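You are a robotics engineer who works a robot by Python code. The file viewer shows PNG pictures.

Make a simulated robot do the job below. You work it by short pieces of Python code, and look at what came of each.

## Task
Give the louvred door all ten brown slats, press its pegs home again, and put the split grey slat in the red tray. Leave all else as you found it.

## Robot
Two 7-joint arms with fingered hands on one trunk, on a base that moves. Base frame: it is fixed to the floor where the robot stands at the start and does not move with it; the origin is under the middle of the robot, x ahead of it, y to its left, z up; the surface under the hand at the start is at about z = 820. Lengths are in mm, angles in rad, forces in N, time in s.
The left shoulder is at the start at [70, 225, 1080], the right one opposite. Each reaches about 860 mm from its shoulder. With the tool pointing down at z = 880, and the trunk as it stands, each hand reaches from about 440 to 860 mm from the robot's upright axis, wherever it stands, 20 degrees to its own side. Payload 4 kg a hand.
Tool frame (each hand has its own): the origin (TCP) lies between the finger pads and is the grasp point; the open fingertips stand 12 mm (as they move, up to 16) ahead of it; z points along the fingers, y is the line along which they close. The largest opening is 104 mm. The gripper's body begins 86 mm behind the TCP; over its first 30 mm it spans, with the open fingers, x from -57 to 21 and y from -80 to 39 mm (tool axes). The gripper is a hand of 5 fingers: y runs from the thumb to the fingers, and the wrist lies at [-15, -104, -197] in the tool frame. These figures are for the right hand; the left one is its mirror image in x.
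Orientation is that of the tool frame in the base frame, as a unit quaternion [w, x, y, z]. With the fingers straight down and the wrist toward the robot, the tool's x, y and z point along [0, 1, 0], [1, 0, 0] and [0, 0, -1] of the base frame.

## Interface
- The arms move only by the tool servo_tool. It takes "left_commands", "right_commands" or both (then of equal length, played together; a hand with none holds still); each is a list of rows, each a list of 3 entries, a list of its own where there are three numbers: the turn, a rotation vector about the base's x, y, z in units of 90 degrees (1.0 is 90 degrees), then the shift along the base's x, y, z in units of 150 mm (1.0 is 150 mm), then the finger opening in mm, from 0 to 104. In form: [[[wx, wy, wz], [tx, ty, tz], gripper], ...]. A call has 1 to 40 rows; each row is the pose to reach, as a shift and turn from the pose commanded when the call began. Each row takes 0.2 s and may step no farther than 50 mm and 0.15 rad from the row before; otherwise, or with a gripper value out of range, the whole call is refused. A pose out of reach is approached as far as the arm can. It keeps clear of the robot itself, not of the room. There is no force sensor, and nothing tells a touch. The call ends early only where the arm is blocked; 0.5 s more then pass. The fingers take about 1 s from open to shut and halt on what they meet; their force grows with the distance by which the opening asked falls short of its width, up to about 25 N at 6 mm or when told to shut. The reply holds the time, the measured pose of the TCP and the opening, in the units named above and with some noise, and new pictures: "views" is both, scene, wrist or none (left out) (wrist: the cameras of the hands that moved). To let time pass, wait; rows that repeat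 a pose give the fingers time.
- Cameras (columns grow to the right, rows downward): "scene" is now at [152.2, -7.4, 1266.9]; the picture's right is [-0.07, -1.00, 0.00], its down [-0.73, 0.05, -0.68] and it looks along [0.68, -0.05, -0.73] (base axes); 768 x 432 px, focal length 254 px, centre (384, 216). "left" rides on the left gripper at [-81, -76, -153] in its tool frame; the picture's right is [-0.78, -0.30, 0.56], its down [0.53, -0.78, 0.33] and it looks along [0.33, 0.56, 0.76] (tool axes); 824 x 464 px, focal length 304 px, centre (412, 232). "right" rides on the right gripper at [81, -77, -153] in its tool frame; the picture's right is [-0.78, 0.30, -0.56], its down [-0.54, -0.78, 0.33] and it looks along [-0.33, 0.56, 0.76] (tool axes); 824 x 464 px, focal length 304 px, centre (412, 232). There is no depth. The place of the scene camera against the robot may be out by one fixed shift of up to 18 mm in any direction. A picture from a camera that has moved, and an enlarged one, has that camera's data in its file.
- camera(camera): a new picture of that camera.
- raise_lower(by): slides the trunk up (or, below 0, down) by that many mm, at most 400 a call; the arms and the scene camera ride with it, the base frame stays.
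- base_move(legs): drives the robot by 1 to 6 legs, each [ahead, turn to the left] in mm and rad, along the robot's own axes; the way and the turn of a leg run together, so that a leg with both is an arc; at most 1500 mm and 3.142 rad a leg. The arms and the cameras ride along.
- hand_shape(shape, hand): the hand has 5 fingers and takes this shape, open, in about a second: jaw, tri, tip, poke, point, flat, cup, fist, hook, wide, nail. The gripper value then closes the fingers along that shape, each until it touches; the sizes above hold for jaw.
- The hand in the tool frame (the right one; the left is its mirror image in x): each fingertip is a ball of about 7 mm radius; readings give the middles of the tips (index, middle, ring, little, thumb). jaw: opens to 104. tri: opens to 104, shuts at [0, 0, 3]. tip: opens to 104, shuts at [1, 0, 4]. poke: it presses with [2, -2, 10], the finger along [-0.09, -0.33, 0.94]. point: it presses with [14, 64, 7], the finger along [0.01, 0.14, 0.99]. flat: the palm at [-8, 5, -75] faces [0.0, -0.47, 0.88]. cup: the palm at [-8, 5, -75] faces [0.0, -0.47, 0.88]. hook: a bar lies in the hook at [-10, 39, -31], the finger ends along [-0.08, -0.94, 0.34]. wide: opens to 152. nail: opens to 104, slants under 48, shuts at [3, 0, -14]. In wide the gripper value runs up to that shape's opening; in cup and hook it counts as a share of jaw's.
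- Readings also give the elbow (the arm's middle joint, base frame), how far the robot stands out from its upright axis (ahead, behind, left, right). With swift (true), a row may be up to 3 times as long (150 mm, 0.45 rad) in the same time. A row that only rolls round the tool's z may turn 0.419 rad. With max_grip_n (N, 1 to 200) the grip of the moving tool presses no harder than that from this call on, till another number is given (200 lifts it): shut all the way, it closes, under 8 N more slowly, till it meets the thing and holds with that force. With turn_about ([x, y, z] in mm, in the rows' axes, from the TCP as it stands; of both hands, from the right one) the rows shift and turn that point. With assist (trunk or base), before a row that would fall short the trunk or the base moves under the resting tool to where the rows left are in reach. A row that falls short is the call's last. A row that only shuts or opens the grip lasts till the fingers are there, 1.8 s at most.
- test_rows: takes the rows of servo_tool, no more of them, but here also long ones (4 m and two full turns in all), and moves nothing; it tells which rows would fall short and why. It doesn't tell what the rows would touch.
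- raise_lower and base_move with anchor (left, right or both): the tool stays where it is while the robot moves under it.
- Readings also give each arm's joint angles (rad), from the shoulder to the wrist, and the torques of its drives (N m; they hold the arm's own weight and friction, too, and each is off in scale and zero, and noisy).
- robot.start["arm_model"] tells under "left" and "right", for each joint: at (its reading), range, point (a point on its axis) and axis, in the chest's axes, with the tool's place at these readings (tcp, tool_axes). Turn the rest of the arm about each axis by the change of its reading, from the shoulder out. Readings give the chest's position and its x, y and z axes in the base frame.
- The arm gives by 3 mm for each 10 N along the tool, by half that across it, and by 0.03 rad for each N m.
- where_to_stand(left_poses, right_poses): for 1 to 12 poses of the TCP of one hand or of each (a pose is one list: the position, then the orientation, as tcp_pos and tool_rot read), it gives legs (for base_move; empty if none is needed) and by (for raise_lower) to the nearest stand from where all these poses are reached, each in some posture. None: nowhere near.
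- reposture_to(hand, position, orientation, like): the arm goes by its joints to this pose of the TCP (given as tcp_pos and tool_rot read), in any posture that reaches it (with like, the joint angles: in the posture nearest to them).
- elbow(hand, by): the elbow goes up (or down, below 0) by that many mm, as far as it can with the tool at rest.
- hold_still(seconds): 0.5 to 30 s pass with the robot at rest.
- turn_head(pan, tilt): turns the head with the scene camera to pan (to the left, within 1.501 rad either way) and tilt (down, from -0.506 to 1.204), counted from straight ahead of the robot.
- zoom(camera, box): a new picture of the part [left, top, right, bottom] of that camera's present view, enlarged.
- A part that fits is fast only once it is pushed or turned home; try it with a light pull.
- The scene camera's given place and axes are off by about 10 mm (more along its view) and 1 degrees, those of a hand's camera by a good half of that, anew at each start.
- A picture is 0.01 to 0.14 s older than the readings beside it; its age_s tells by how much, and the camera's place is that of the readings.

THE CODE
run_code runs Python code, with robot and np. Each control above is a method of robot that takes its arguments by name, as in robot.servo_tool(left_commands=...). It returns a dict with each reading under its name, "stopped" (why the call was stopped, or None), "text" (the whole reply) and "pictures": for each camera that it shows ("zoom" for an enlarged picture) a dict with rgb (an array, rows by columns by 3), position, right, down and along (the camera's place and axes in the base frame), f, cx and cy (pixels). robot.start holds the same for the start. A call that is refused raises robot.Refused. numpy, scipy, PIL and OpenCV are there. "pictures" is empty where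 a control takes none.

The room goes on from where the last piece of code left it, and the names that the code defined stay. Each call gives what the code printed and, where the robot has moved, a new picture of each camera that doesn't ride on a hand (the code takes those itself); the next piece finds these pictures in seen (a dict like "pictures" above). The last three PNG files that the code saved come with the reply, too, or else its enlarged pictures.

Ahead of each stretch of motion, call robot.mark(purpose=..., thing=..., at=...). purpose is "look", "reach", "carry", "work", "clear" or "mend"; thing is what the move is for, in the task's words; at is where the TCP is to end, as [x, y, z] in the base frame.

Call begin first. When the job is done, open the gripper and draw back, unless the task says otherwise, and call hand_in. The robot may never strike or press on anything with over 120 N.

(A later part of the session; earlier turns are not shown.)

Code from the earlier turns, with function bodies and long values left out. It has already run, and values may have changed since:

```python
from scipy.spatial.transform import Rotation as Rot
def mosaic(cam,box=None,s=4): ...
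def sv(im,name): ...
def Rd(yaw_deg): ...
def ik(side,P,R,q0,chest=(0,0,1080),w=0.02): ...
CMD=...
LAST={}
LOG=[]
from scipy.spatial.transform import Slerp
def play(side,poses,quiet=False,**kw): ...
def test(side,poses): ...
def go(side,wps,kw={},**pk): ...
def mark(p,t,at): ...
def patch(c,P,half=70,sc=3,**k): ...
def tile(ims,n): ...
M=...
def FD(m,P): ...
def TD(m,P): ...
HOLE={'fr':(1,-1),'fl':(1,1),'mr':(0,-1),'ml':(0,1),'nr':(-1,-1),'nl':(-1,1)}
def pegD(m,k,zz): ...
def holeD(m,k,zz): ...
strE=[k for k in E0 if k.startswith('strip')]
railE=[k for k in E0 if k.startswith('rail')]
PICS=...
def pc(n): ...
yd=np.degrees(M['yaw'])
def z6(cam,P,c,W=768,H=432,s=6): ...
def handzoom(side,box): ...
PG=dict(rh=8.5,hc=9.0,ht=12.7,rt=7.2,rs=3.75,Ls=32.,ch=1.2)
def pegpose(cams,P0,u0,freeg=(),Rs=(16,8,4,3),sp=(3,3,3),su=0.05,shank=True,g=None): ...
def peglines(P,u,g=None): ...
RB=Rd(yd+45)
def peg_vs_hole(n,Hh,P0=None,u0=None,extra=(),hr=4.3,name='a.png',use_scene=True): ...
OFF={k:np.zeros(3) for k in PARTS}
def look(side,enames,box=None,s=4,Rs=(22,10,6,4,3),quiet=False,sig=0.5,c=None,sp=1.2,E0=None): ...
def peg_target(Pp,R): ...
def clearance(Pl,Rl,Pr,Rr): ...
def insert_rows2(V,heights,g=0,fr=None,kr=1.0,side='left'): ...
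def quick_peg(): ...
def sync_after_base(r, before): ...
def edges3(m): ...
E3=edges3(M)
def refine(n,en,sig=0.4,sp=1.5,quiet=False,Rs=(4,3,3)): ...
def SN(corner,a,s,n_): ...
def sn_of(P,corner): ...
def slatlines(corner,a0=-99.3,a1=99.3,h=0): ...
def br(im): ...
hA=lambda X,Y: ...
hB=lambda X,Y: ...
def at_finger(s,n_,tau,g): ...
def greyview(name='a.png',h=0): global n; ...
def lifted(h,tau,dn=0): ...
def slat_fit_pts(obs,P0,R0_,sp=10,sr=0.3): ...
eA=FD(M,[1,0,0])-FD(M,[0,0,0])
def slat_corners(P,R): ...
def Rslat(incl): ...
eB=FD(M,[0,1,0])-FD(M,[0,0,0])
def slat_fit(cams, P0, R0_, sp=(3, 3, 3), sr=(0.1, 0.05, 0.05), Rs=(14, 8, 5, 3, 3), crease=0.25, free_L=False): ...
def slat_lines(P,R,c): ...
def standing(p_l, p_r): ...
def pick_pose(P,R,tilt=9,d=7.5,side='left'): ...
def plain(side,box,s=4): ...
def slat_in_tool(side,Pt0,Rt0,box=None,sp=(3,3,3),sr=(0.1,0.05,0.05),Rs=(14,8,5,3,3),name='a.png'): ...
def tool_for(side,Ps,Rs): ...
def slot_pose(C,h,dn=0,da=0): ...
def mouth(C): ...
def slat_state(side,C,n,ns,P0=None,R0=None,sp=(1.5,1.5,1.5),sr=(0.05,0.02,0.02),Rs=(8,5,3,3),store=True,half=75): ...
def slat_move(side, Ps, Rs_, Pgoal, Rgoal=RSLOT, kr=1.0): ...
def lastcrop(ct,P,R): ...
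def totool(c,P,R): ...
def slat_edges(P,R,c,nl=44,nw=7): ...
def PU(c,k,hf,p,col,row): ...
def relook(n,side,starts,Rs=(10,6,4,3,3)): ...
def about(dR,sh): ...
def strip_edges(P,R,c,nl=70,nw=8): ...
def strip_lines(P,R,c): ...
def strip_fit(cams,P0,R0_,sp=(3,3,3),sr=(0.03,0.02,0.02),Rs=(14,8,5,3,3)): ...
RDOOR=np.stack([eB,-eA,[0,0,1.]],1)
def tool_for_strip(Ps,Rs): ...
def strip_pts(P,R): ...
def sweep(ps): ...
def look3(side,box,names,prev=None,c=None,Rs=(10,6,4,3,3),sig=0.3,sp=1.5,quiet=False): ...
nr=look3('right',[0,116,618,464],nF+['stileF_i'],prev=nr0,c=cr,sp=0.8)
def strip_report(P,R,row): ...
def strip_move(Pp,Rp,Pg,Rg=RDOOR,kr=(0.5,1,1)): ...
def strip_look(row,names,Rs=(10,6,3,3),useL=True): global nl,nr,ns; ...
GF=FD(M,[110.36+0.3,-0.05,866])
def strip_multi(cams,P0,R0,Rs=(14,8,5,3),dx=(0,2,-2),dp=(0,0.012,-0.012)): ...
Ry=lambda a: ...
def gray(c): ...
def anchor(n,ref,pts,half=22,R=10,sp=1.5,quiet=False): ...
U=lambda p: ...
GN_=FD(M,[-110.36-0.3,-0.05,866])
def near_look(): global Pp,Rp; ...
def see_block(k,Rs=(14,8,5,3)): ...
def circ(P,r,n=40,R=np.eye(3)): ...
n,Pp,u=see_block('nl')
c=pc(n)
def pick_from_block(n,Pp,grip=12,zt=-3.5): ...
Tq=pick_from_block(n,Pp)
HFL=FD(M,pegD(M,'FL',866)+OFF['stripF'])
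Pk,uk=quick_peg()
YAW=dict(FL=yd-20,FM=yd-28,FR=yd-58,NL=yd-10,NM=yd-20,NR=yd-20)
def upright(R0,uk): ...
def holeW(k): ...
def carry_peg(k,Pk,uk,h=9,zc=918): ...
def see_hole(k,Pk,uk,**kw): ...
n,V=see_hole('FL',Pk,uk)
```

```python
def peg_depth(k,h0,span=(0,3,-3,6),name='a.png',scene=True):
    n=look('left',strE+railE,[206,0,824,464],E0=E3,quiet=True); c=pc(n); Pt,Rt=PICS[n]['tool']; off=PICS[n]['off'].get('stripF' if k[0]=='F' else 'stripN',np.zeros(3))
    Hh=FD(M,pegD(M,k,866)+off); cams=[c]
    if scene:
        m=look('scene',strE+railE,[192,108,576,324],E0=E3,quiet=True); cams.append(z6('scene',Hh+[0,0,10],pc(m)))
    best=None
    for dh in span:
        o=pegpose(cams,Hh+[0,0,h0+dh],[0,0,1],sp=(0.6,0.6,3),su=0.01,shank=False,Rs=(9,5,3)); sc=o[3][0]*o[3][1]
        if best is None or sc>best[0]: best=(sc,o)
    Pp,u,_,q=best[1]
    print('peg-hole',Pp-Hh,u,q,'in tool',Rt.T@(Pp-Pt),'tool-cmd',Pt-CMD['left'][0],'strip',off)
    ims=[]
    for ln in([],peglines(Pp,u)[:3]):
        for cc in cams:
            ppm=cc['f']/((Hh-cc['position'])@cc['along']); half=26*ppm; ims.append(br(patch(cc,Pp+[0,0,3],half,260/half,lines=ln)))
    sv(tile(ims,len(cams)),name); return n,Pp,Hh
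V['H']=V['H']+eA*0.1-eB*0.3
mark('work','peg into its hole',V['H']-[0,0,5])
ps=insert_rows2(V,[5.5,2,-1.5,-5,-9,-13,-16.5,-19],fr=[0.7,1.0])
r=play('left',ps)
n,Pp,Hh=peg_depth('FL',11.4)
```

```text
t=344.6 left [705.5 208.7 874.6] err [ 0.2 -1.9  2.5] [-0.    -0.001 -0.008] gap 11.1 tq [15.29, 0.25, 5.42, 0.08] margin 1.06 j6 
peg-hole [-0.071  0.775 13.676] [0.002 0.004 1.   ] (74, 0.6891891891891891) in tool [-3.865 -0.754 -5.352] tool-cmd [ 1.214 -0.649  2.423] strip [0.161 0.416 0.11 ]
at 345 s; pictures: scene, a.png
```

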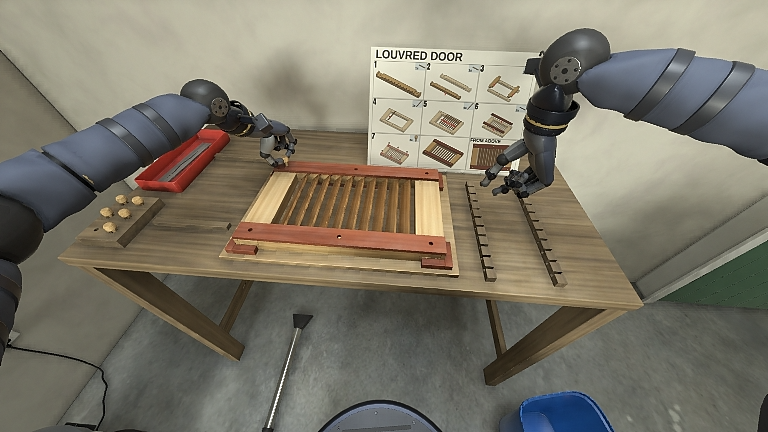

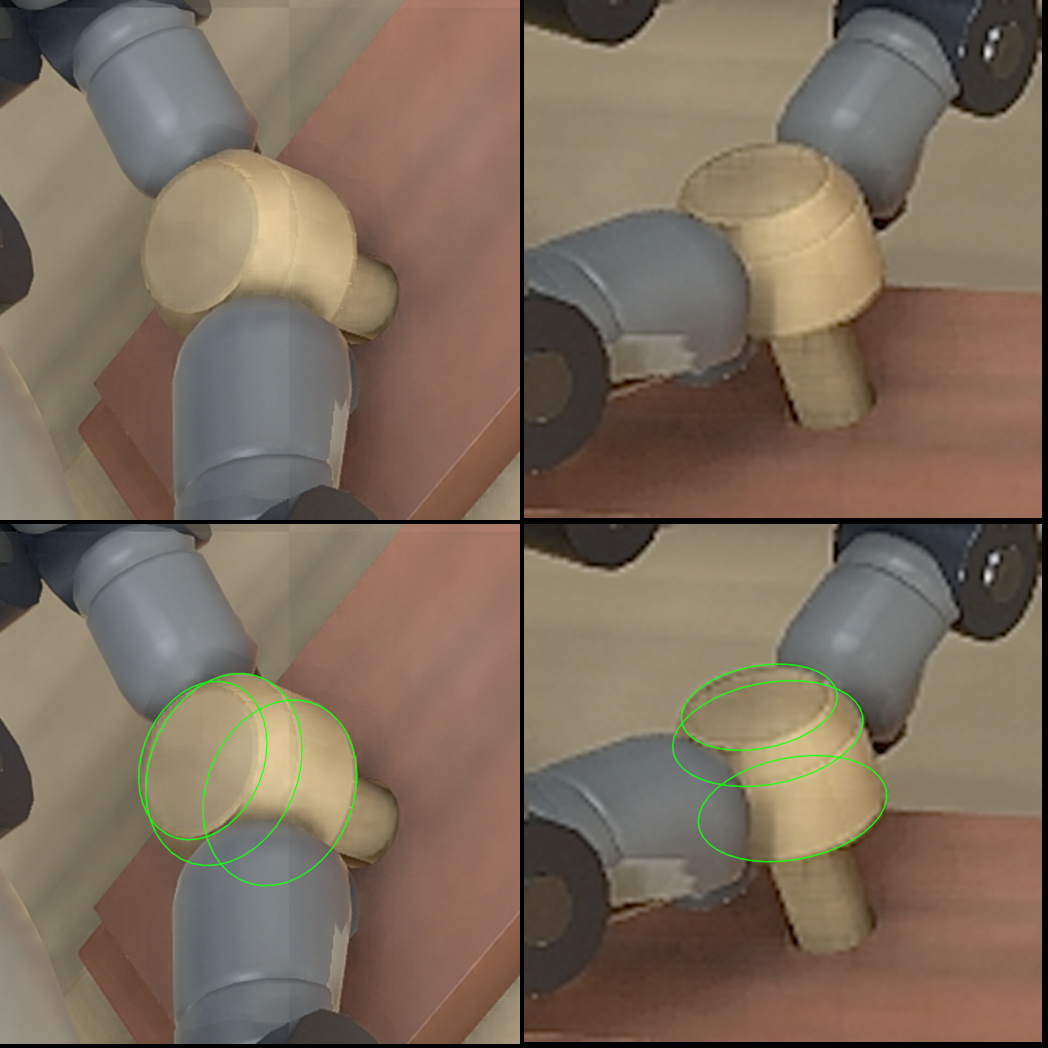

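```python
P,R,_=CMD['left']; mark('work','press peg home',P-[0,0,14])
sh=(Hh-Pp)*[0.4,0.4,0]
ps=[(P+sh*min(1,d/6)-[0,0,d],R,0) for d in(1,3,6,9,12,15,17,17.5)]
r=play('left',ps,max_grip_n=25); f=np.array(r['left_fingertips']); print('tips',f[0],f[4])
n,Pp,Hh=peg_depth('FL',1,span=(0,3,6,9))
```

```text
t=346.4 left [705.1 208.2 865.1] err [-0.2 -2.1 10.5] [-0.    -0.006 -0.008] gap 11.4 tq [11.39, 1.01, 2.85, 0.01] margin 1.09 j2 
tips [ -4.6  12.2 -13.1] [ -1.6 -15.  -15.3]
peg-hole [-0.416 -0.081  3.087] [ 0.    -0.004  1.   ] (77, 0.7402597402597403) in tool [-3.24  -0.738 -5.877] tool-cmd [ 0.419 -1.582  8.979] strip [-0.023  0.558  0.272]
at 346 s; pictures: scene, a.png
```

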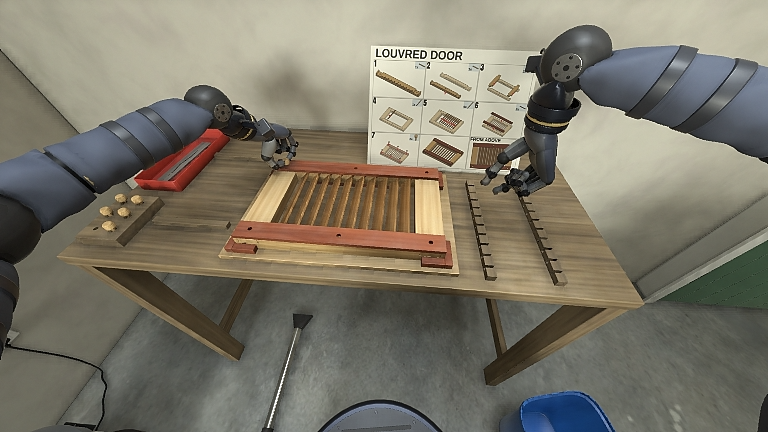

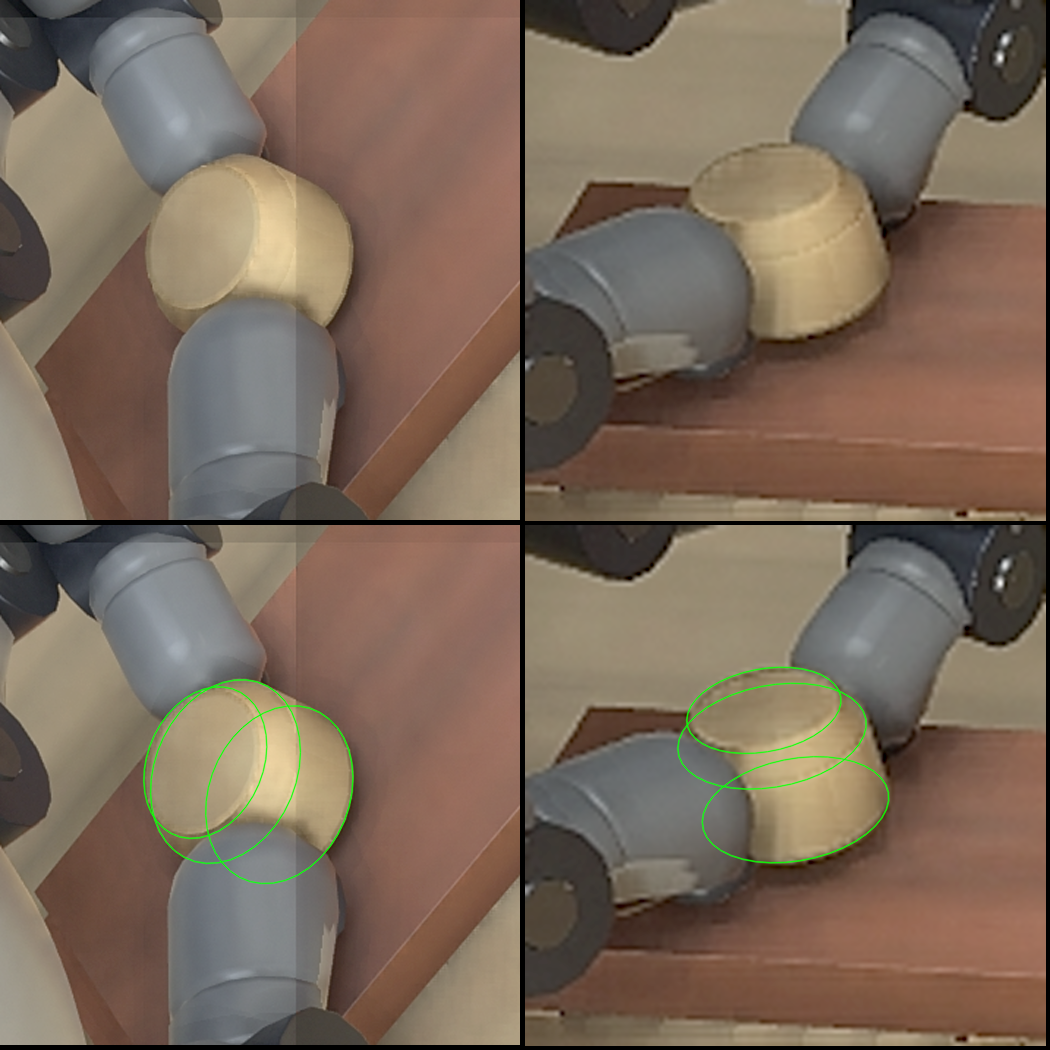

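```python
P,R,_=CMD['left']
ps=[(P-[0,0,d],R,0) for d in(2,4,6,7.5,8)]
r=play('left',ps); f=np.array(r['left_fingertips']); print('tips',f[0],f[4])
n,Pp,Hh=peg_depth('FL',0,span=(0,1,2))
```

```text
t=347.7 left [704.9 208.7 861.6] err [-0.4 -1.6 15. ] [-0.003 -0.012 -0.008] gap 11.6 tq [7.03, -0.38, 0.09, -0.17] margin 1.09 j2 
tips [ -4.3  12.6 -13.8] [ -2.5 -14.8 -15.2]
peg-hole [ 0.028 -0.21   0.001] [ 0.002 -0.004  1.   ] (76, 0.6447368421052632) in tool [-3.196 -0.327 -5.605] tool-cmd [ 0.569 -1.656 14.004] strip [0.052 0.47  0.123]
at 348 s; pictures: scene, a.png
```

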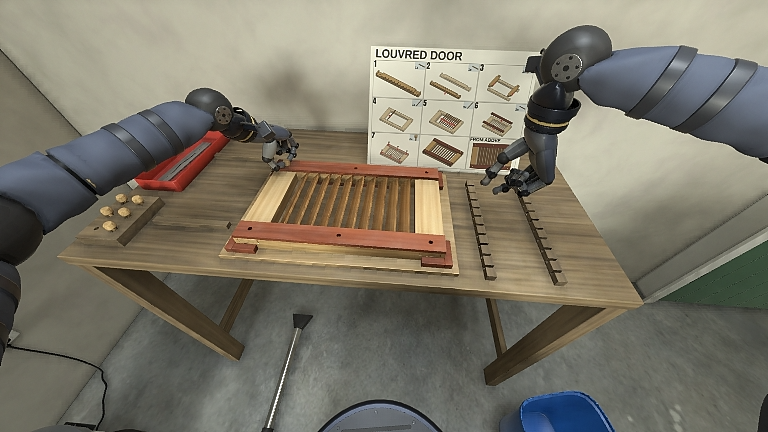

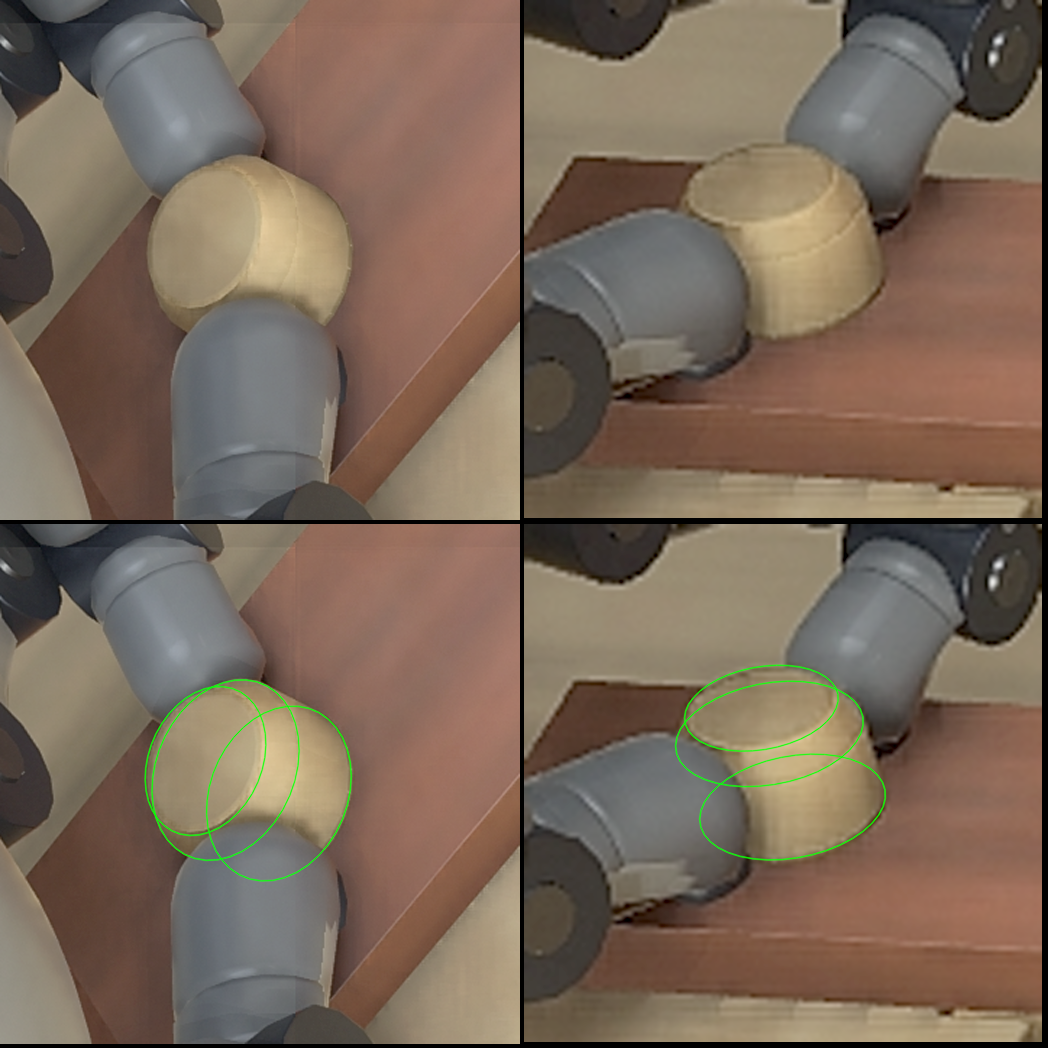

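```python
P,R,_=CMD['left']; lag=PICS[n]['tool'][0][2]-P[2]; print(lag)
mark('work','check peg with a light pull',P+[0,0,lag])
ps=[(P+[0,0,d],R,0) for d in(lag*0.35,lag*0.75,lag,lag+1.5,lag+2)]
r=play('left',ps); f=np.array(r['left_fingertips']); print('tips',f[0],f[4])
n,Pp,Hh=peg_depth('FL',0,span=(0,1,2))
```

```text
14.003528551388968
t=348.9 left [705.6 208.5 861.9] err [ 0.3 -1.8 -0.7] [ 0.003  0.001 -0.011] gap 10.1 tq [19.46, 1.82, 7.54, 0.15] margin 1.09 j2 
tips [ -3.5  11.9 -13.1] [ -3.1 -14.5 -14.6]
peg-hole [-0.159 -0.167  0.09 ] [ 0.002 -0.004  1.   ] (74, 0.6216216216216216) in tool [-3.118 -0.501 -4.874] tool-cmd [ 0.293 -1.386 -1.104] strip [-0.091  0.792  0.207]
at 349 s; pictures: scene, a.png
```

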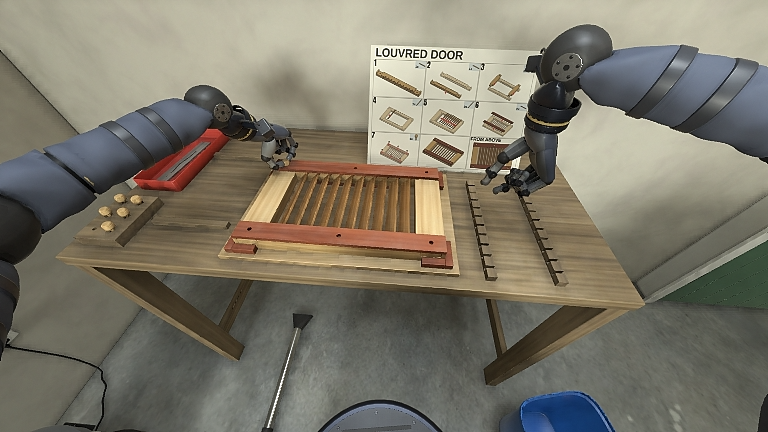

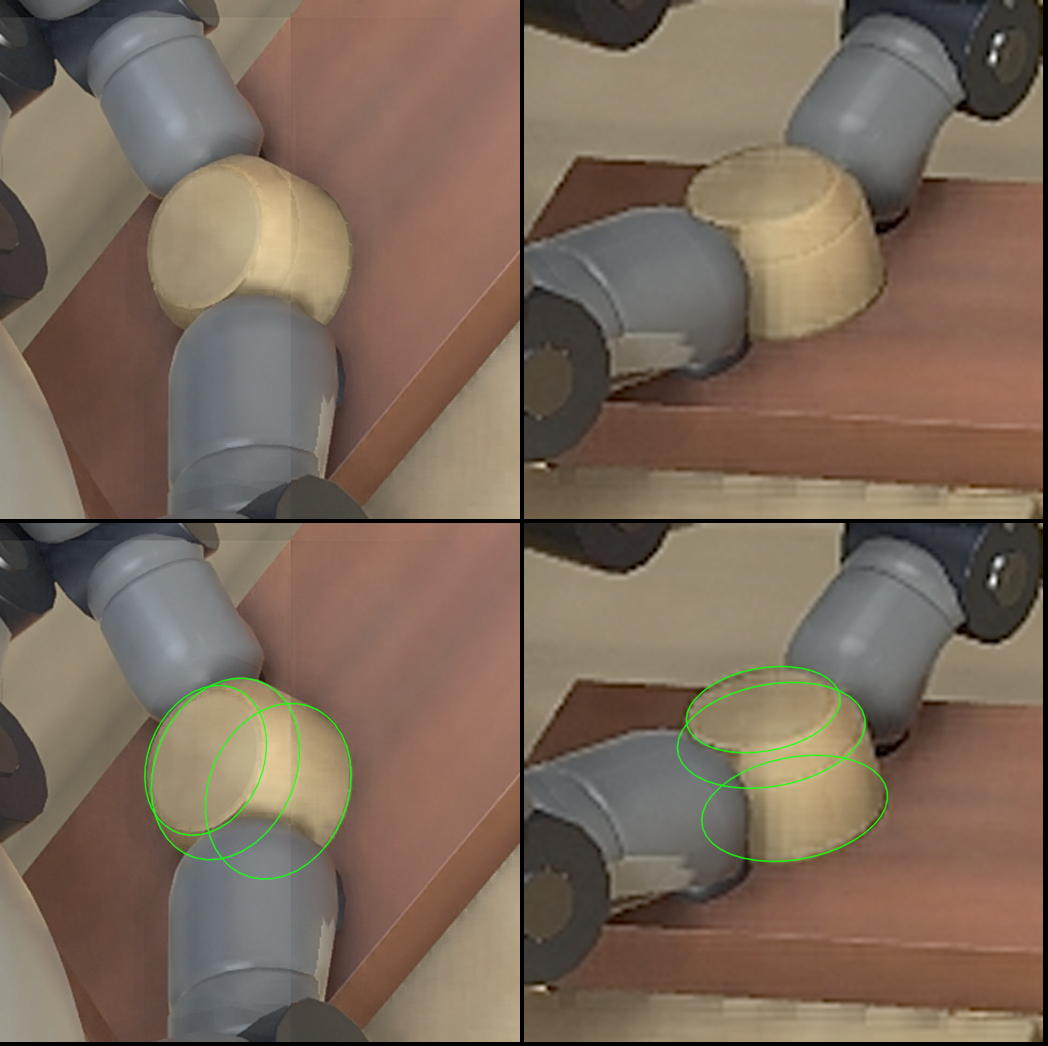

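```python
def to_block(k,zc=897):
    P,R,_=CMD['left']; Tq=peg_target(FD(M,holeD(M,k,849.8)),RB)+[-0.8,0.5,1.0]
    mark('clear','peg',P+[0,0,25])
    r=play('left',[(P-[0,0,0.8],R,18),(P-[0,0,0.5],R,27),(P+[0,0,3],R,27)],quiet=True)
    mark('reach','next peg',Tq)
    P,R,_=CMD['left']; sl=Slerp([0,1],Rot.from_matrix([R,RB])); d=Tq-P; d[2]=0; d/=np.linalg.norm(d)
    m1=P+d*4; m1[2]=zc; m2=Tq-d*14; m2[2]=zc-2
    return go('left',[(m1,sl(0.02).as_matrix(),27),(m2,sl(0.98).as_matrix(),27),(Tq+[0,0,19],RB,27,12)],v=44,w=0.135,blend=16,acc=10)
r=to_block('nr')
n,Pp,u=see_block('nr')
m=look('scene',strE+railE,[192,108,576,324],E0=E3); cz=z6('scene',holeW('FL'),pc(m)); sv(br(patch(cz,holeW('FL'),110,3)),'b.png')
```

```text
t=354.3 left [515.2 539.3 867.1] err [-0.9 -0.2  2.3] [-0.001  0.003 -0.007] gap 27.3 tq [8.27, 2.35, 6.93, 0.12] margin 0.76 j4 
l101 d-md [ 0.058 -0.658  0.653 -0.    -0.    -0.001] n 40 inl 38 {}
   tool [516.8   538.68  866.165] -cmd [ 0.73  -0.851  1.365] [ 0.001  0.002 -0.009]
peg nr [  0.475  -0.556 849.719] [ 0.004 -0.003  1.   ] (57, 0.8421052631578947) in tool [-3.328 -0.744 16.44 ]
s102 d-md [-0.55  -0.322 -0.019 -0.     0.001 -0.   ] n 340 inl 338 {'railL': [-0.0, 0.1, 0.0], 'railR': [-0.2, -0.2, 0.3], 'stripF': [0.1, 1.0, 0.3], 'stripN': [-0.1, -0.6, -0.7]}
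at 354 s; pictures: scene, a.png, b.png
```

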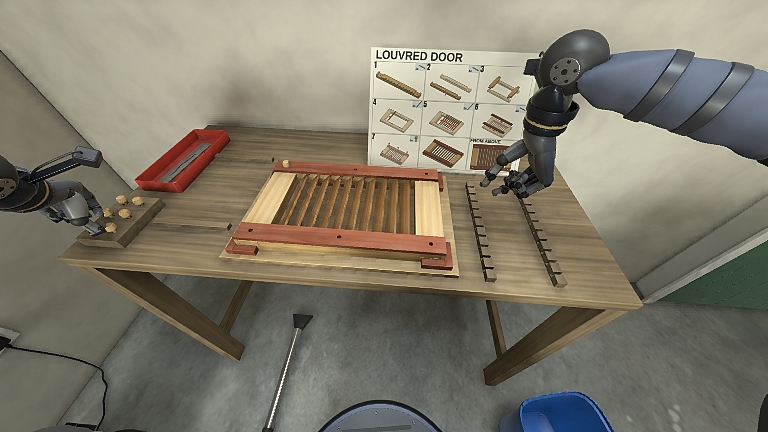

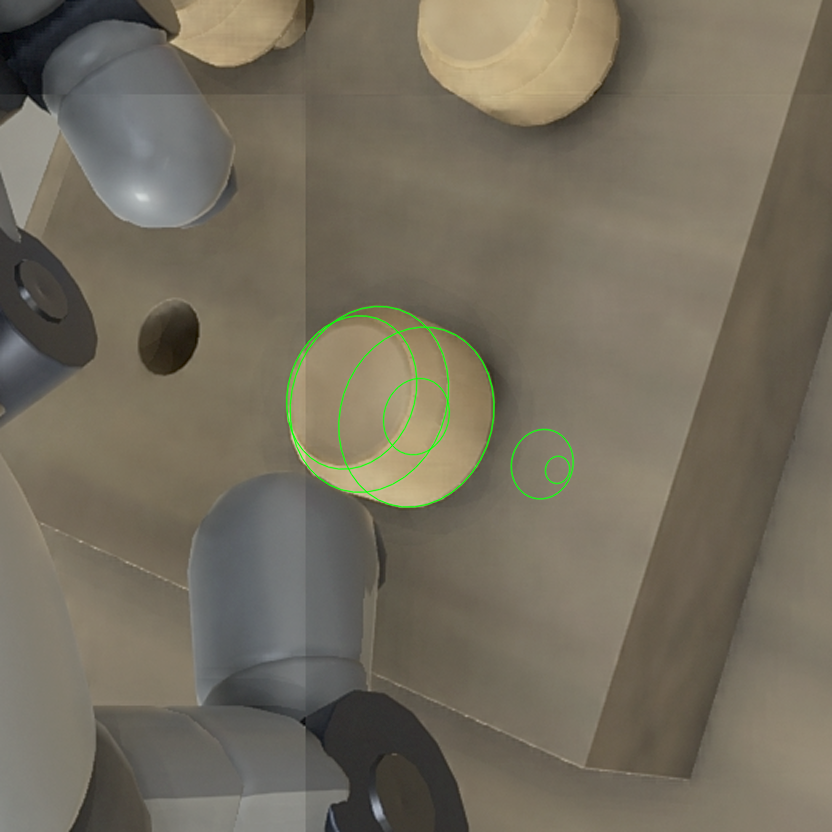

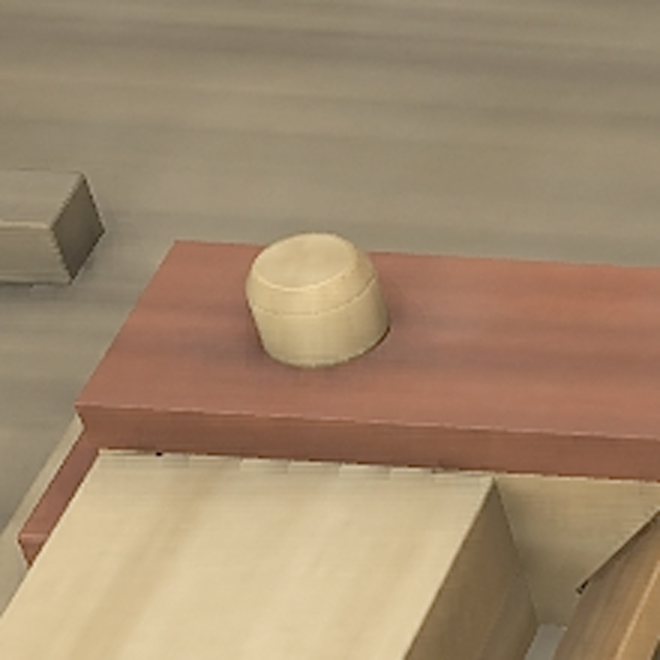

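```python
def strips_now(m,show=False):
    cS=pc(m); out={}
    for row,G in((1,GF+[0,0,0.2]),(-1,GN_+[0,0,-0.1])):
        P1,R1,q,sd=strip_fit([cS],G,RDOOR,sp=(2,2,0.05),sr=(0.001,0.0005,0.02),Rs=(6,3,3)); print(q,end=' '); strip_report(P1,R1,row); out[row]=(P1,R1)
    return out
strips_now(m)
cr=mosaic('right',[0,232,618,464],4); c=pc(nr); c['rgb']=cr['rgb']; c.pop('fl',None)
sv(tile([br(patch(c,holeW('FR'),200,1.5)),br(patch(c,holeW('NR'),130,2.3))],2),'b.png')
Tq=pick_from_block(n,Pp)
mark('carry','peg',holeW('FR')+[0,0,-3])
r=play('left',[(Tq+[0,0,h],RB,0) for h in(3,9,17,26,34,38)])
Pk,uk=quick_peg()
for yw in(-45,-58,-70):
    Rh=upright(Rd(yd+yw),uk); Ph=holeW('FR')-Rh@Pk
    print(yw,test('left',[(Ph+[0,0,60],Rh,0),(Ph+[0,0,30],Rh,0),(Ph,Rh,0),(Ph-[0,0,18],Rh,0)])[:200].split('\n')[0],round(clearance(Ph,Rh,*CMD['right'][:2])),np.round(ik('left',Ph-[0,0,15],Rh,np.array(LAST['left_joint angles']),(0,0,1065))[2],2))
```

```text
[(202, 181)] holes L,M,R (da,db,dz): [-0.81  1.04  0.2 ] [-0.43  1.04  0.2 ] [-0.05  1.04  0.2 ] roll -0.000
[(204, 195)] holes L,M,R (da,db,dz): [ 1.11 -0.54 -0.05] [ 0.29 -0.53 -0.08] [-0.53 -0.53 -0.11] roll -0.000
shift [  0.775  -0.195 -19.885]
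t=357.0 left [515.3 538.1 846. ] err [-1.5 -1.2  1.1] [ 0.001  0.002 -0.007] gap 11.3 tq [8.69, 2.28, 7.03, -0.14] margin 0.77 j4 
tips [ -4.2  12.3 -13.4] [ -2.9 -15.2 -15.4]
t=358.6 left [515.5 539.8 884.9] err [-1.3  0.5  2. ] [ 0.001  0.002 -0.007] gap 11.2 tq [8.59, 1.01, 6.89, -0.23] margin 0.76 j4 
in tool (array([-3.305, -0.405, -5.263]), array([ 0.007,  0.048, -0.999]), (86, 0.9069767441860465))
-45 every row is in reach 53 [1.53 0.33 1.18 0.84 1.52 1.07 2.99]
-58 every row is in reach 80 [1.49 0.29 1.11 0.67 1.18 1.07 2.57]
-70 every row is in reach 104 [1.52 0.17 1.35 0.39 1.2  0.9  2.16]
at 359 s; pictures: scene, b.png
```

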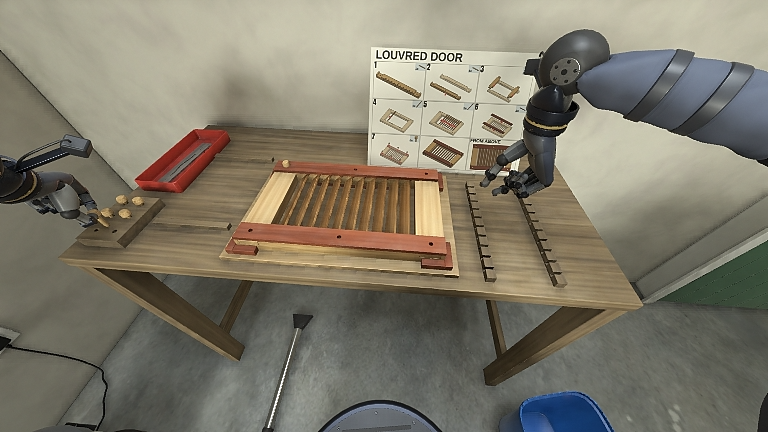

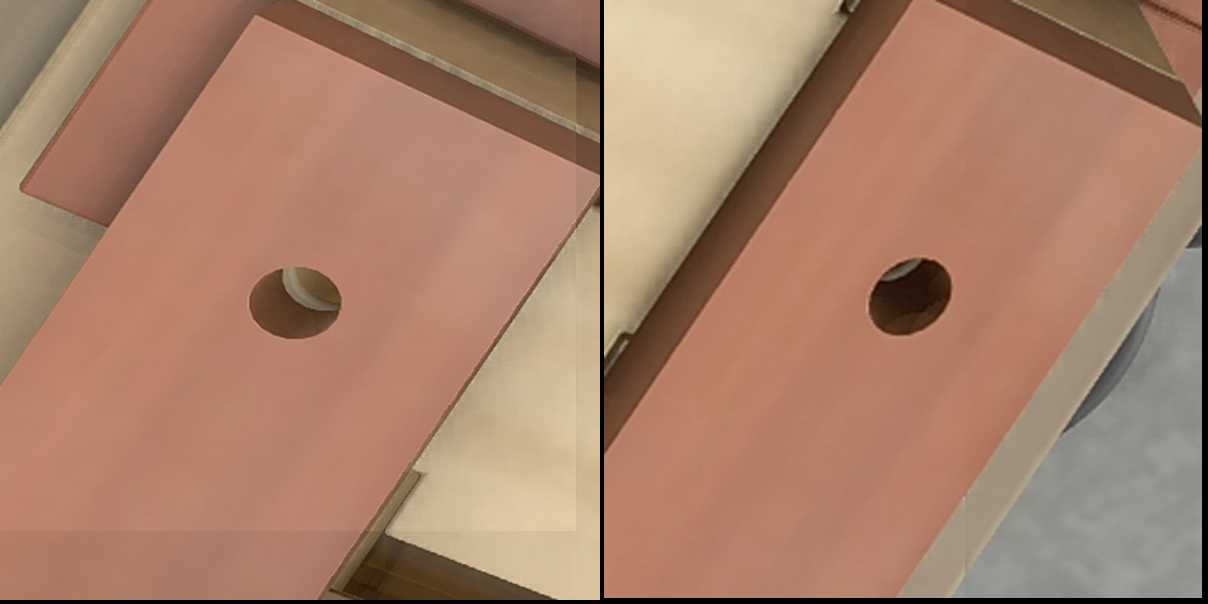

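```python
OFF['stripF']=np.array([0.0,0.8,0.2]); YAW['FR']=yd-56
r=carry_peg('FR',Pk,uk)
n,V=see_hole('FR',Pk,uk)
```

```text
t=363.7 left [ 655.7 -152.9  900.3] err [ 0.  -1.5 -0.1] [ 0.003  0.    -0.007] gap 11.4 tq [18.89, -0.38, 4.77, 0.52] margin 0.30 j2 
l103 d-md [-0.617 -0.986 -0.597  0.001  0.001 -0.002] n 77 inl 73 {'railL': [0.0, 0.1, -0.1], 'railR': [-0.2, -0.1, 0.2], 'stripF': [-0.0, 1.1, -0.2], 'stripN': [-0.1, -0.4, -0.1]}
   tool [ 655.358 -153.438  900.772] -cmd [-0.306 -2.08   0.385] [ 0.     0.002 -0.009]
tip-hole [ 0.288 -2.293  9.045] axis [ 0.015 -0.006  1.   ] in tool [-2.726  0.425 -4.451] [ 0.017  0.059 -0.998] (124, 0.9516129032258065) hole r 4.49 q 1.00 ('scene q 1.00', array([0.88, 0.17, 0.  ]))
at 364 s; pictures: scene, a.png
```

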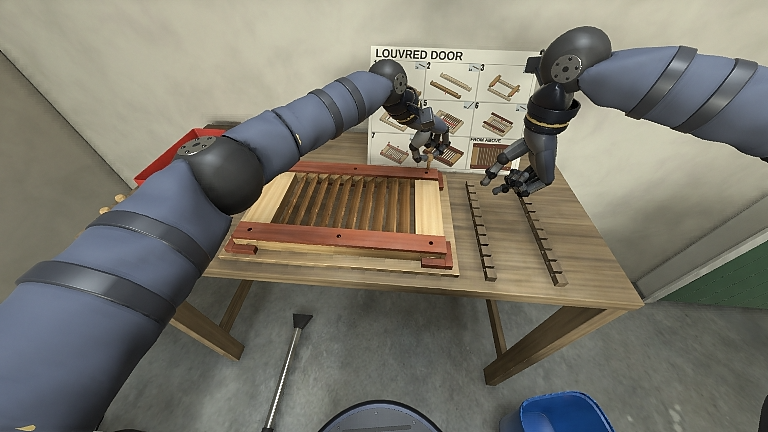

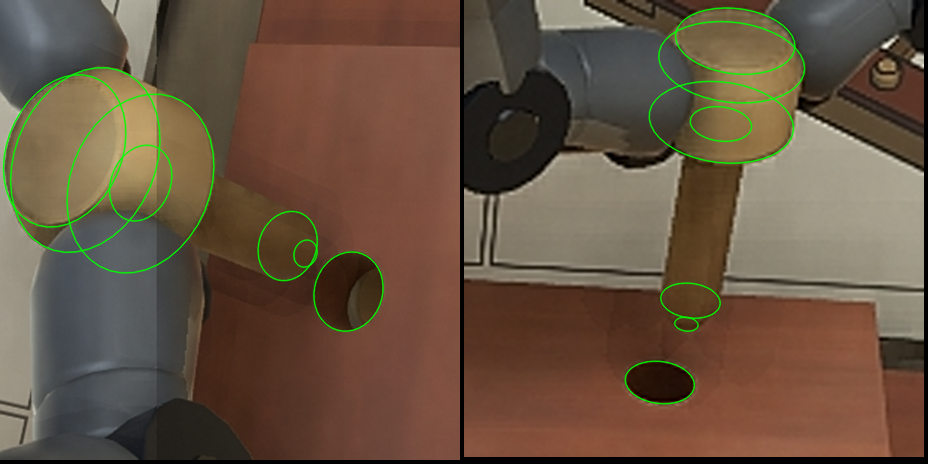

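```python
V['H']=V['H']-eB*0.35
mark('work','peg into its hole',V['H']-[0,0,5])
ps=insert_rows2(V,[5.5,2,-1.5,-5,-9,-13,-17,-21],fr=[0.7,1.0]); print(test('left',ps)[:30])
r=play('left',ps)
n,Pp,Hh=peg_depth('FR',11.4)
```

```text
every row is in reach
left fin
t=365.7 left [ 655.3 -150.2  873.9] err [ 0.4 -0.9  3.5] [ 0.003 -0.003 -0.01 ] gap 11.5 tq [16.0, -0.15, 3.35, 0.12] margin 0.33 j2 
peg-hole [-0.528 -0.116 13.192] [-0.001  0.     1.   ] (53, 0.9056603773584906) in tool [-3.376 -0.2   -5.73 ] tool-cmd [ 0.453 -1.724  3.336] strip [0.102 1.174 0.143]
at 366 s; pictures: scene, a.png
```

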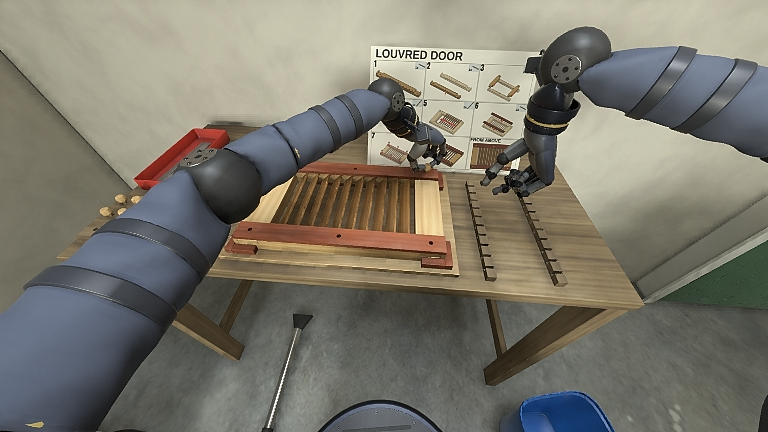

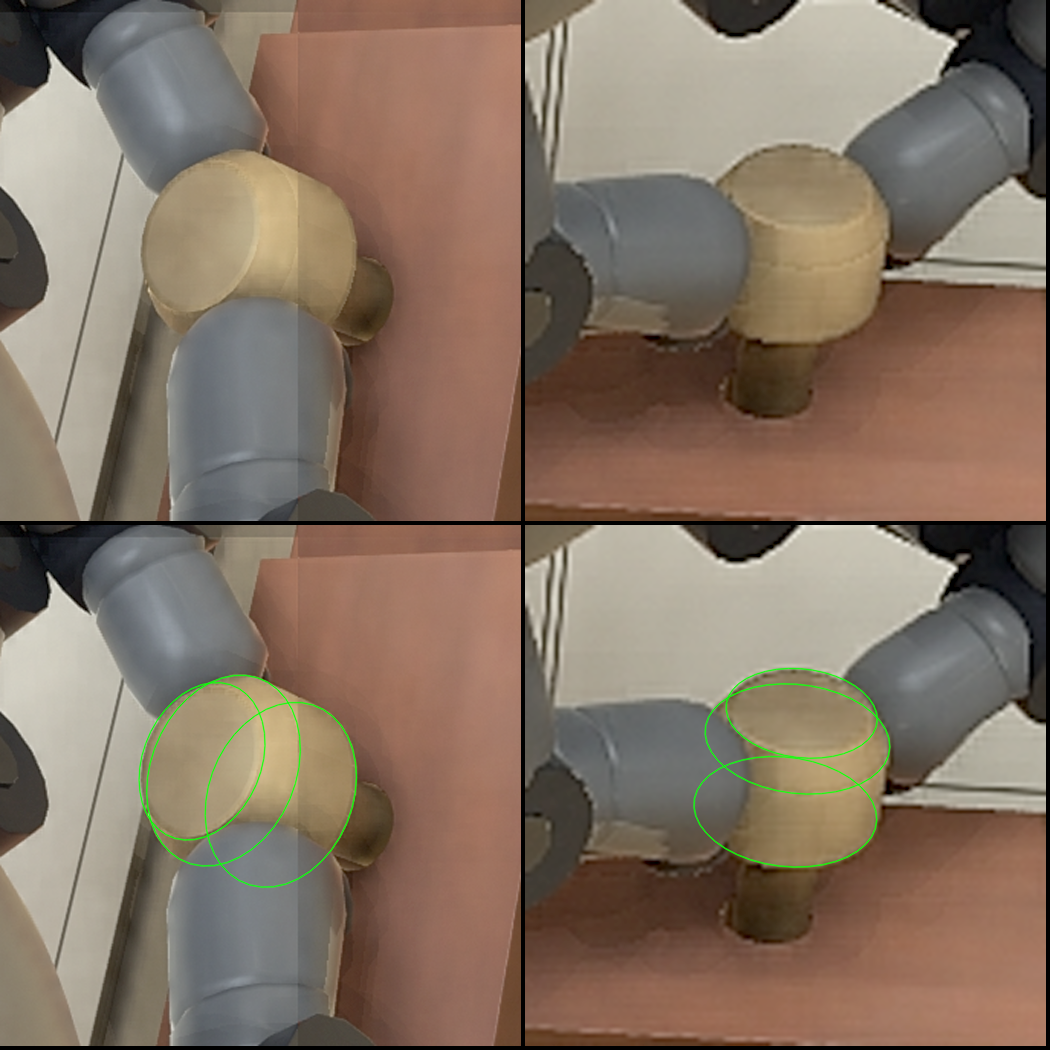

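```python
def press(k,n,Pp,Hh,lagt=14.5):
    P,R,_=CMD['left']; lag=PICS[n]['tool'][0][2]-P[2]; D=(Pp-Hh)[2]+lagt-lag
    mark('work','press peg home',P+[0,0,lag-(Pp-Hh)[2]])
    ds=[1]+list(np.linspace(3,D-0.5,max(2,int(np.ceil((D-3.5)/3.2))+1)))+[D]
    ps=[(P-[0,0,d],R,0) for d in ds]; t=test('left',ps)
    if not t.startswith('every'): print(t); return
    r=play('left',ps,max_grip_n=25); f=np.array(r['left_fingertips']); print('D %.1f'%D,'tips',f[0],f[4])
    return peg_depth(k,0,span=(0,1.5,3,6))
n,Pp,Hh=press('FR',n,Pp,Hh)
```

```text
t=367.9 left [ 655.  -151.   861.9] err [ 0.1 -1.7 15.9] [-0.004 -0.01  -0.006] gap 12.1 tq [8.04, -1.01, -1.12, -0.61] margin 0.32 j2 
D 24.4 tips [ -3.1  12.3 -13.8] [ -2.7 -14.7 -16. ]
peg-hole [ 0.018 -0.826  0.135] [-0.004 -0.005  1.   ] (66, 0.6666666666666666) in tool [-2.535  0.283 -6.024] tool-cmd [-0.023 -2.393 14.193] strip [-0.006  1.176  0.034]
at 368 s; pictures: scene, a.png
```

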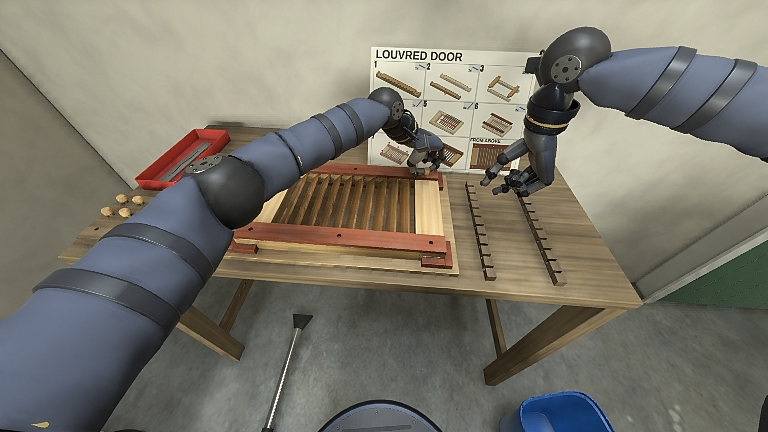

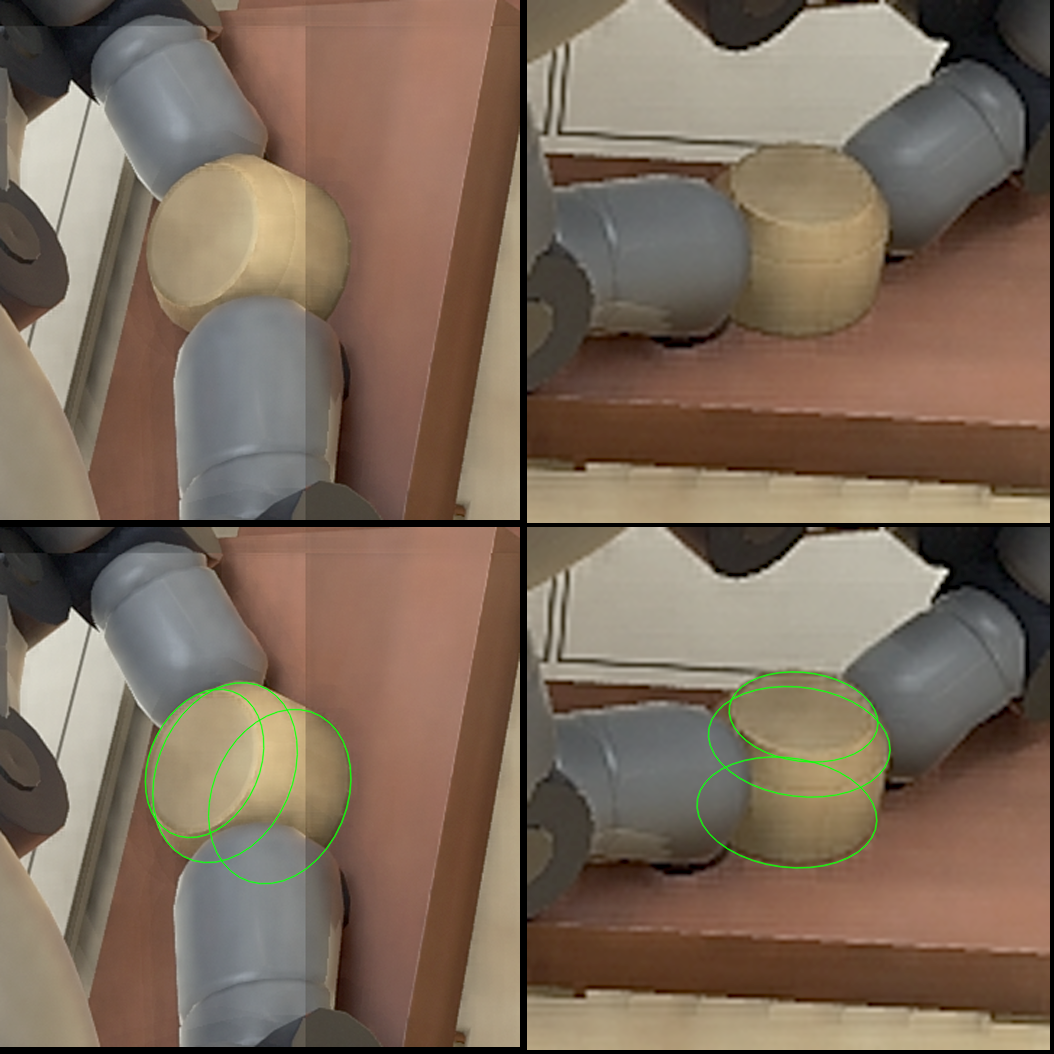

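```python
def pull(k,n,extra=2.0):
    P,R,_=CMD['left']; lag=PICS[n]['tool'][0][2]-P[2]
    mark('work','check peg with a light pull',P+[0,0,lag])
    r=play('left',[(P+[0,0,d],R,0) for d in(lag*0.35,lag*0.75,lag,lag+extra*0.75,lag+extra)])
    return peg_depth(k,0,span=(0,1,2),name='b.png')
n,Pp,Hh=pull('FR',n)
if (Pp-Hh)[2]<0.6:
    r=to_block('ml',zc=900); n,Pp,u=see_block('ml')
```

```text
t=369.0 left [ 655.2 -151.5  861.4] err [ 0.3 -2.2 -0.8] [ 0.004  0.002 -0.009] gap 10.7 tq [20.15, 1.2, 5.11, 0.87] margin 0.32 j2 
peg-hole [-0.143 -0.678  0.325] [-0.004 -0.005  1.   ] (68, 0.6911764705882353) in tool [-2.45  -0.038 -4.787] tool-cmd [-0.311 -2.471 -0.675] strip [-0.08   1.153 -0.069]
t=376.0 left [562.1 572.9 866.7] err [ 0.6 -0.7  1.9] [ 0.     0.004 -0.003] gap 27.4 tq [10.09, -0.69, 6.43, -0.16] margin 0.91 j6 
l110 d-md [-0.474 -0.431  0.428  0.    -0.001 -0.001] n 47 inl 45 {}
   tool [562.984 573.391 866.254] -cmd [ 1.473 -0.212  1.454] [ 0.002  0.005 -0.005]
peg ml [ -0.373  -0.307 850.08 ] [ 0.005 -0.002  1.   ] (55, 0.8909090909090909) in tool [-2.663 -2.14  16.168]
at 376 s; pictures: scene, b.png, a.png
```

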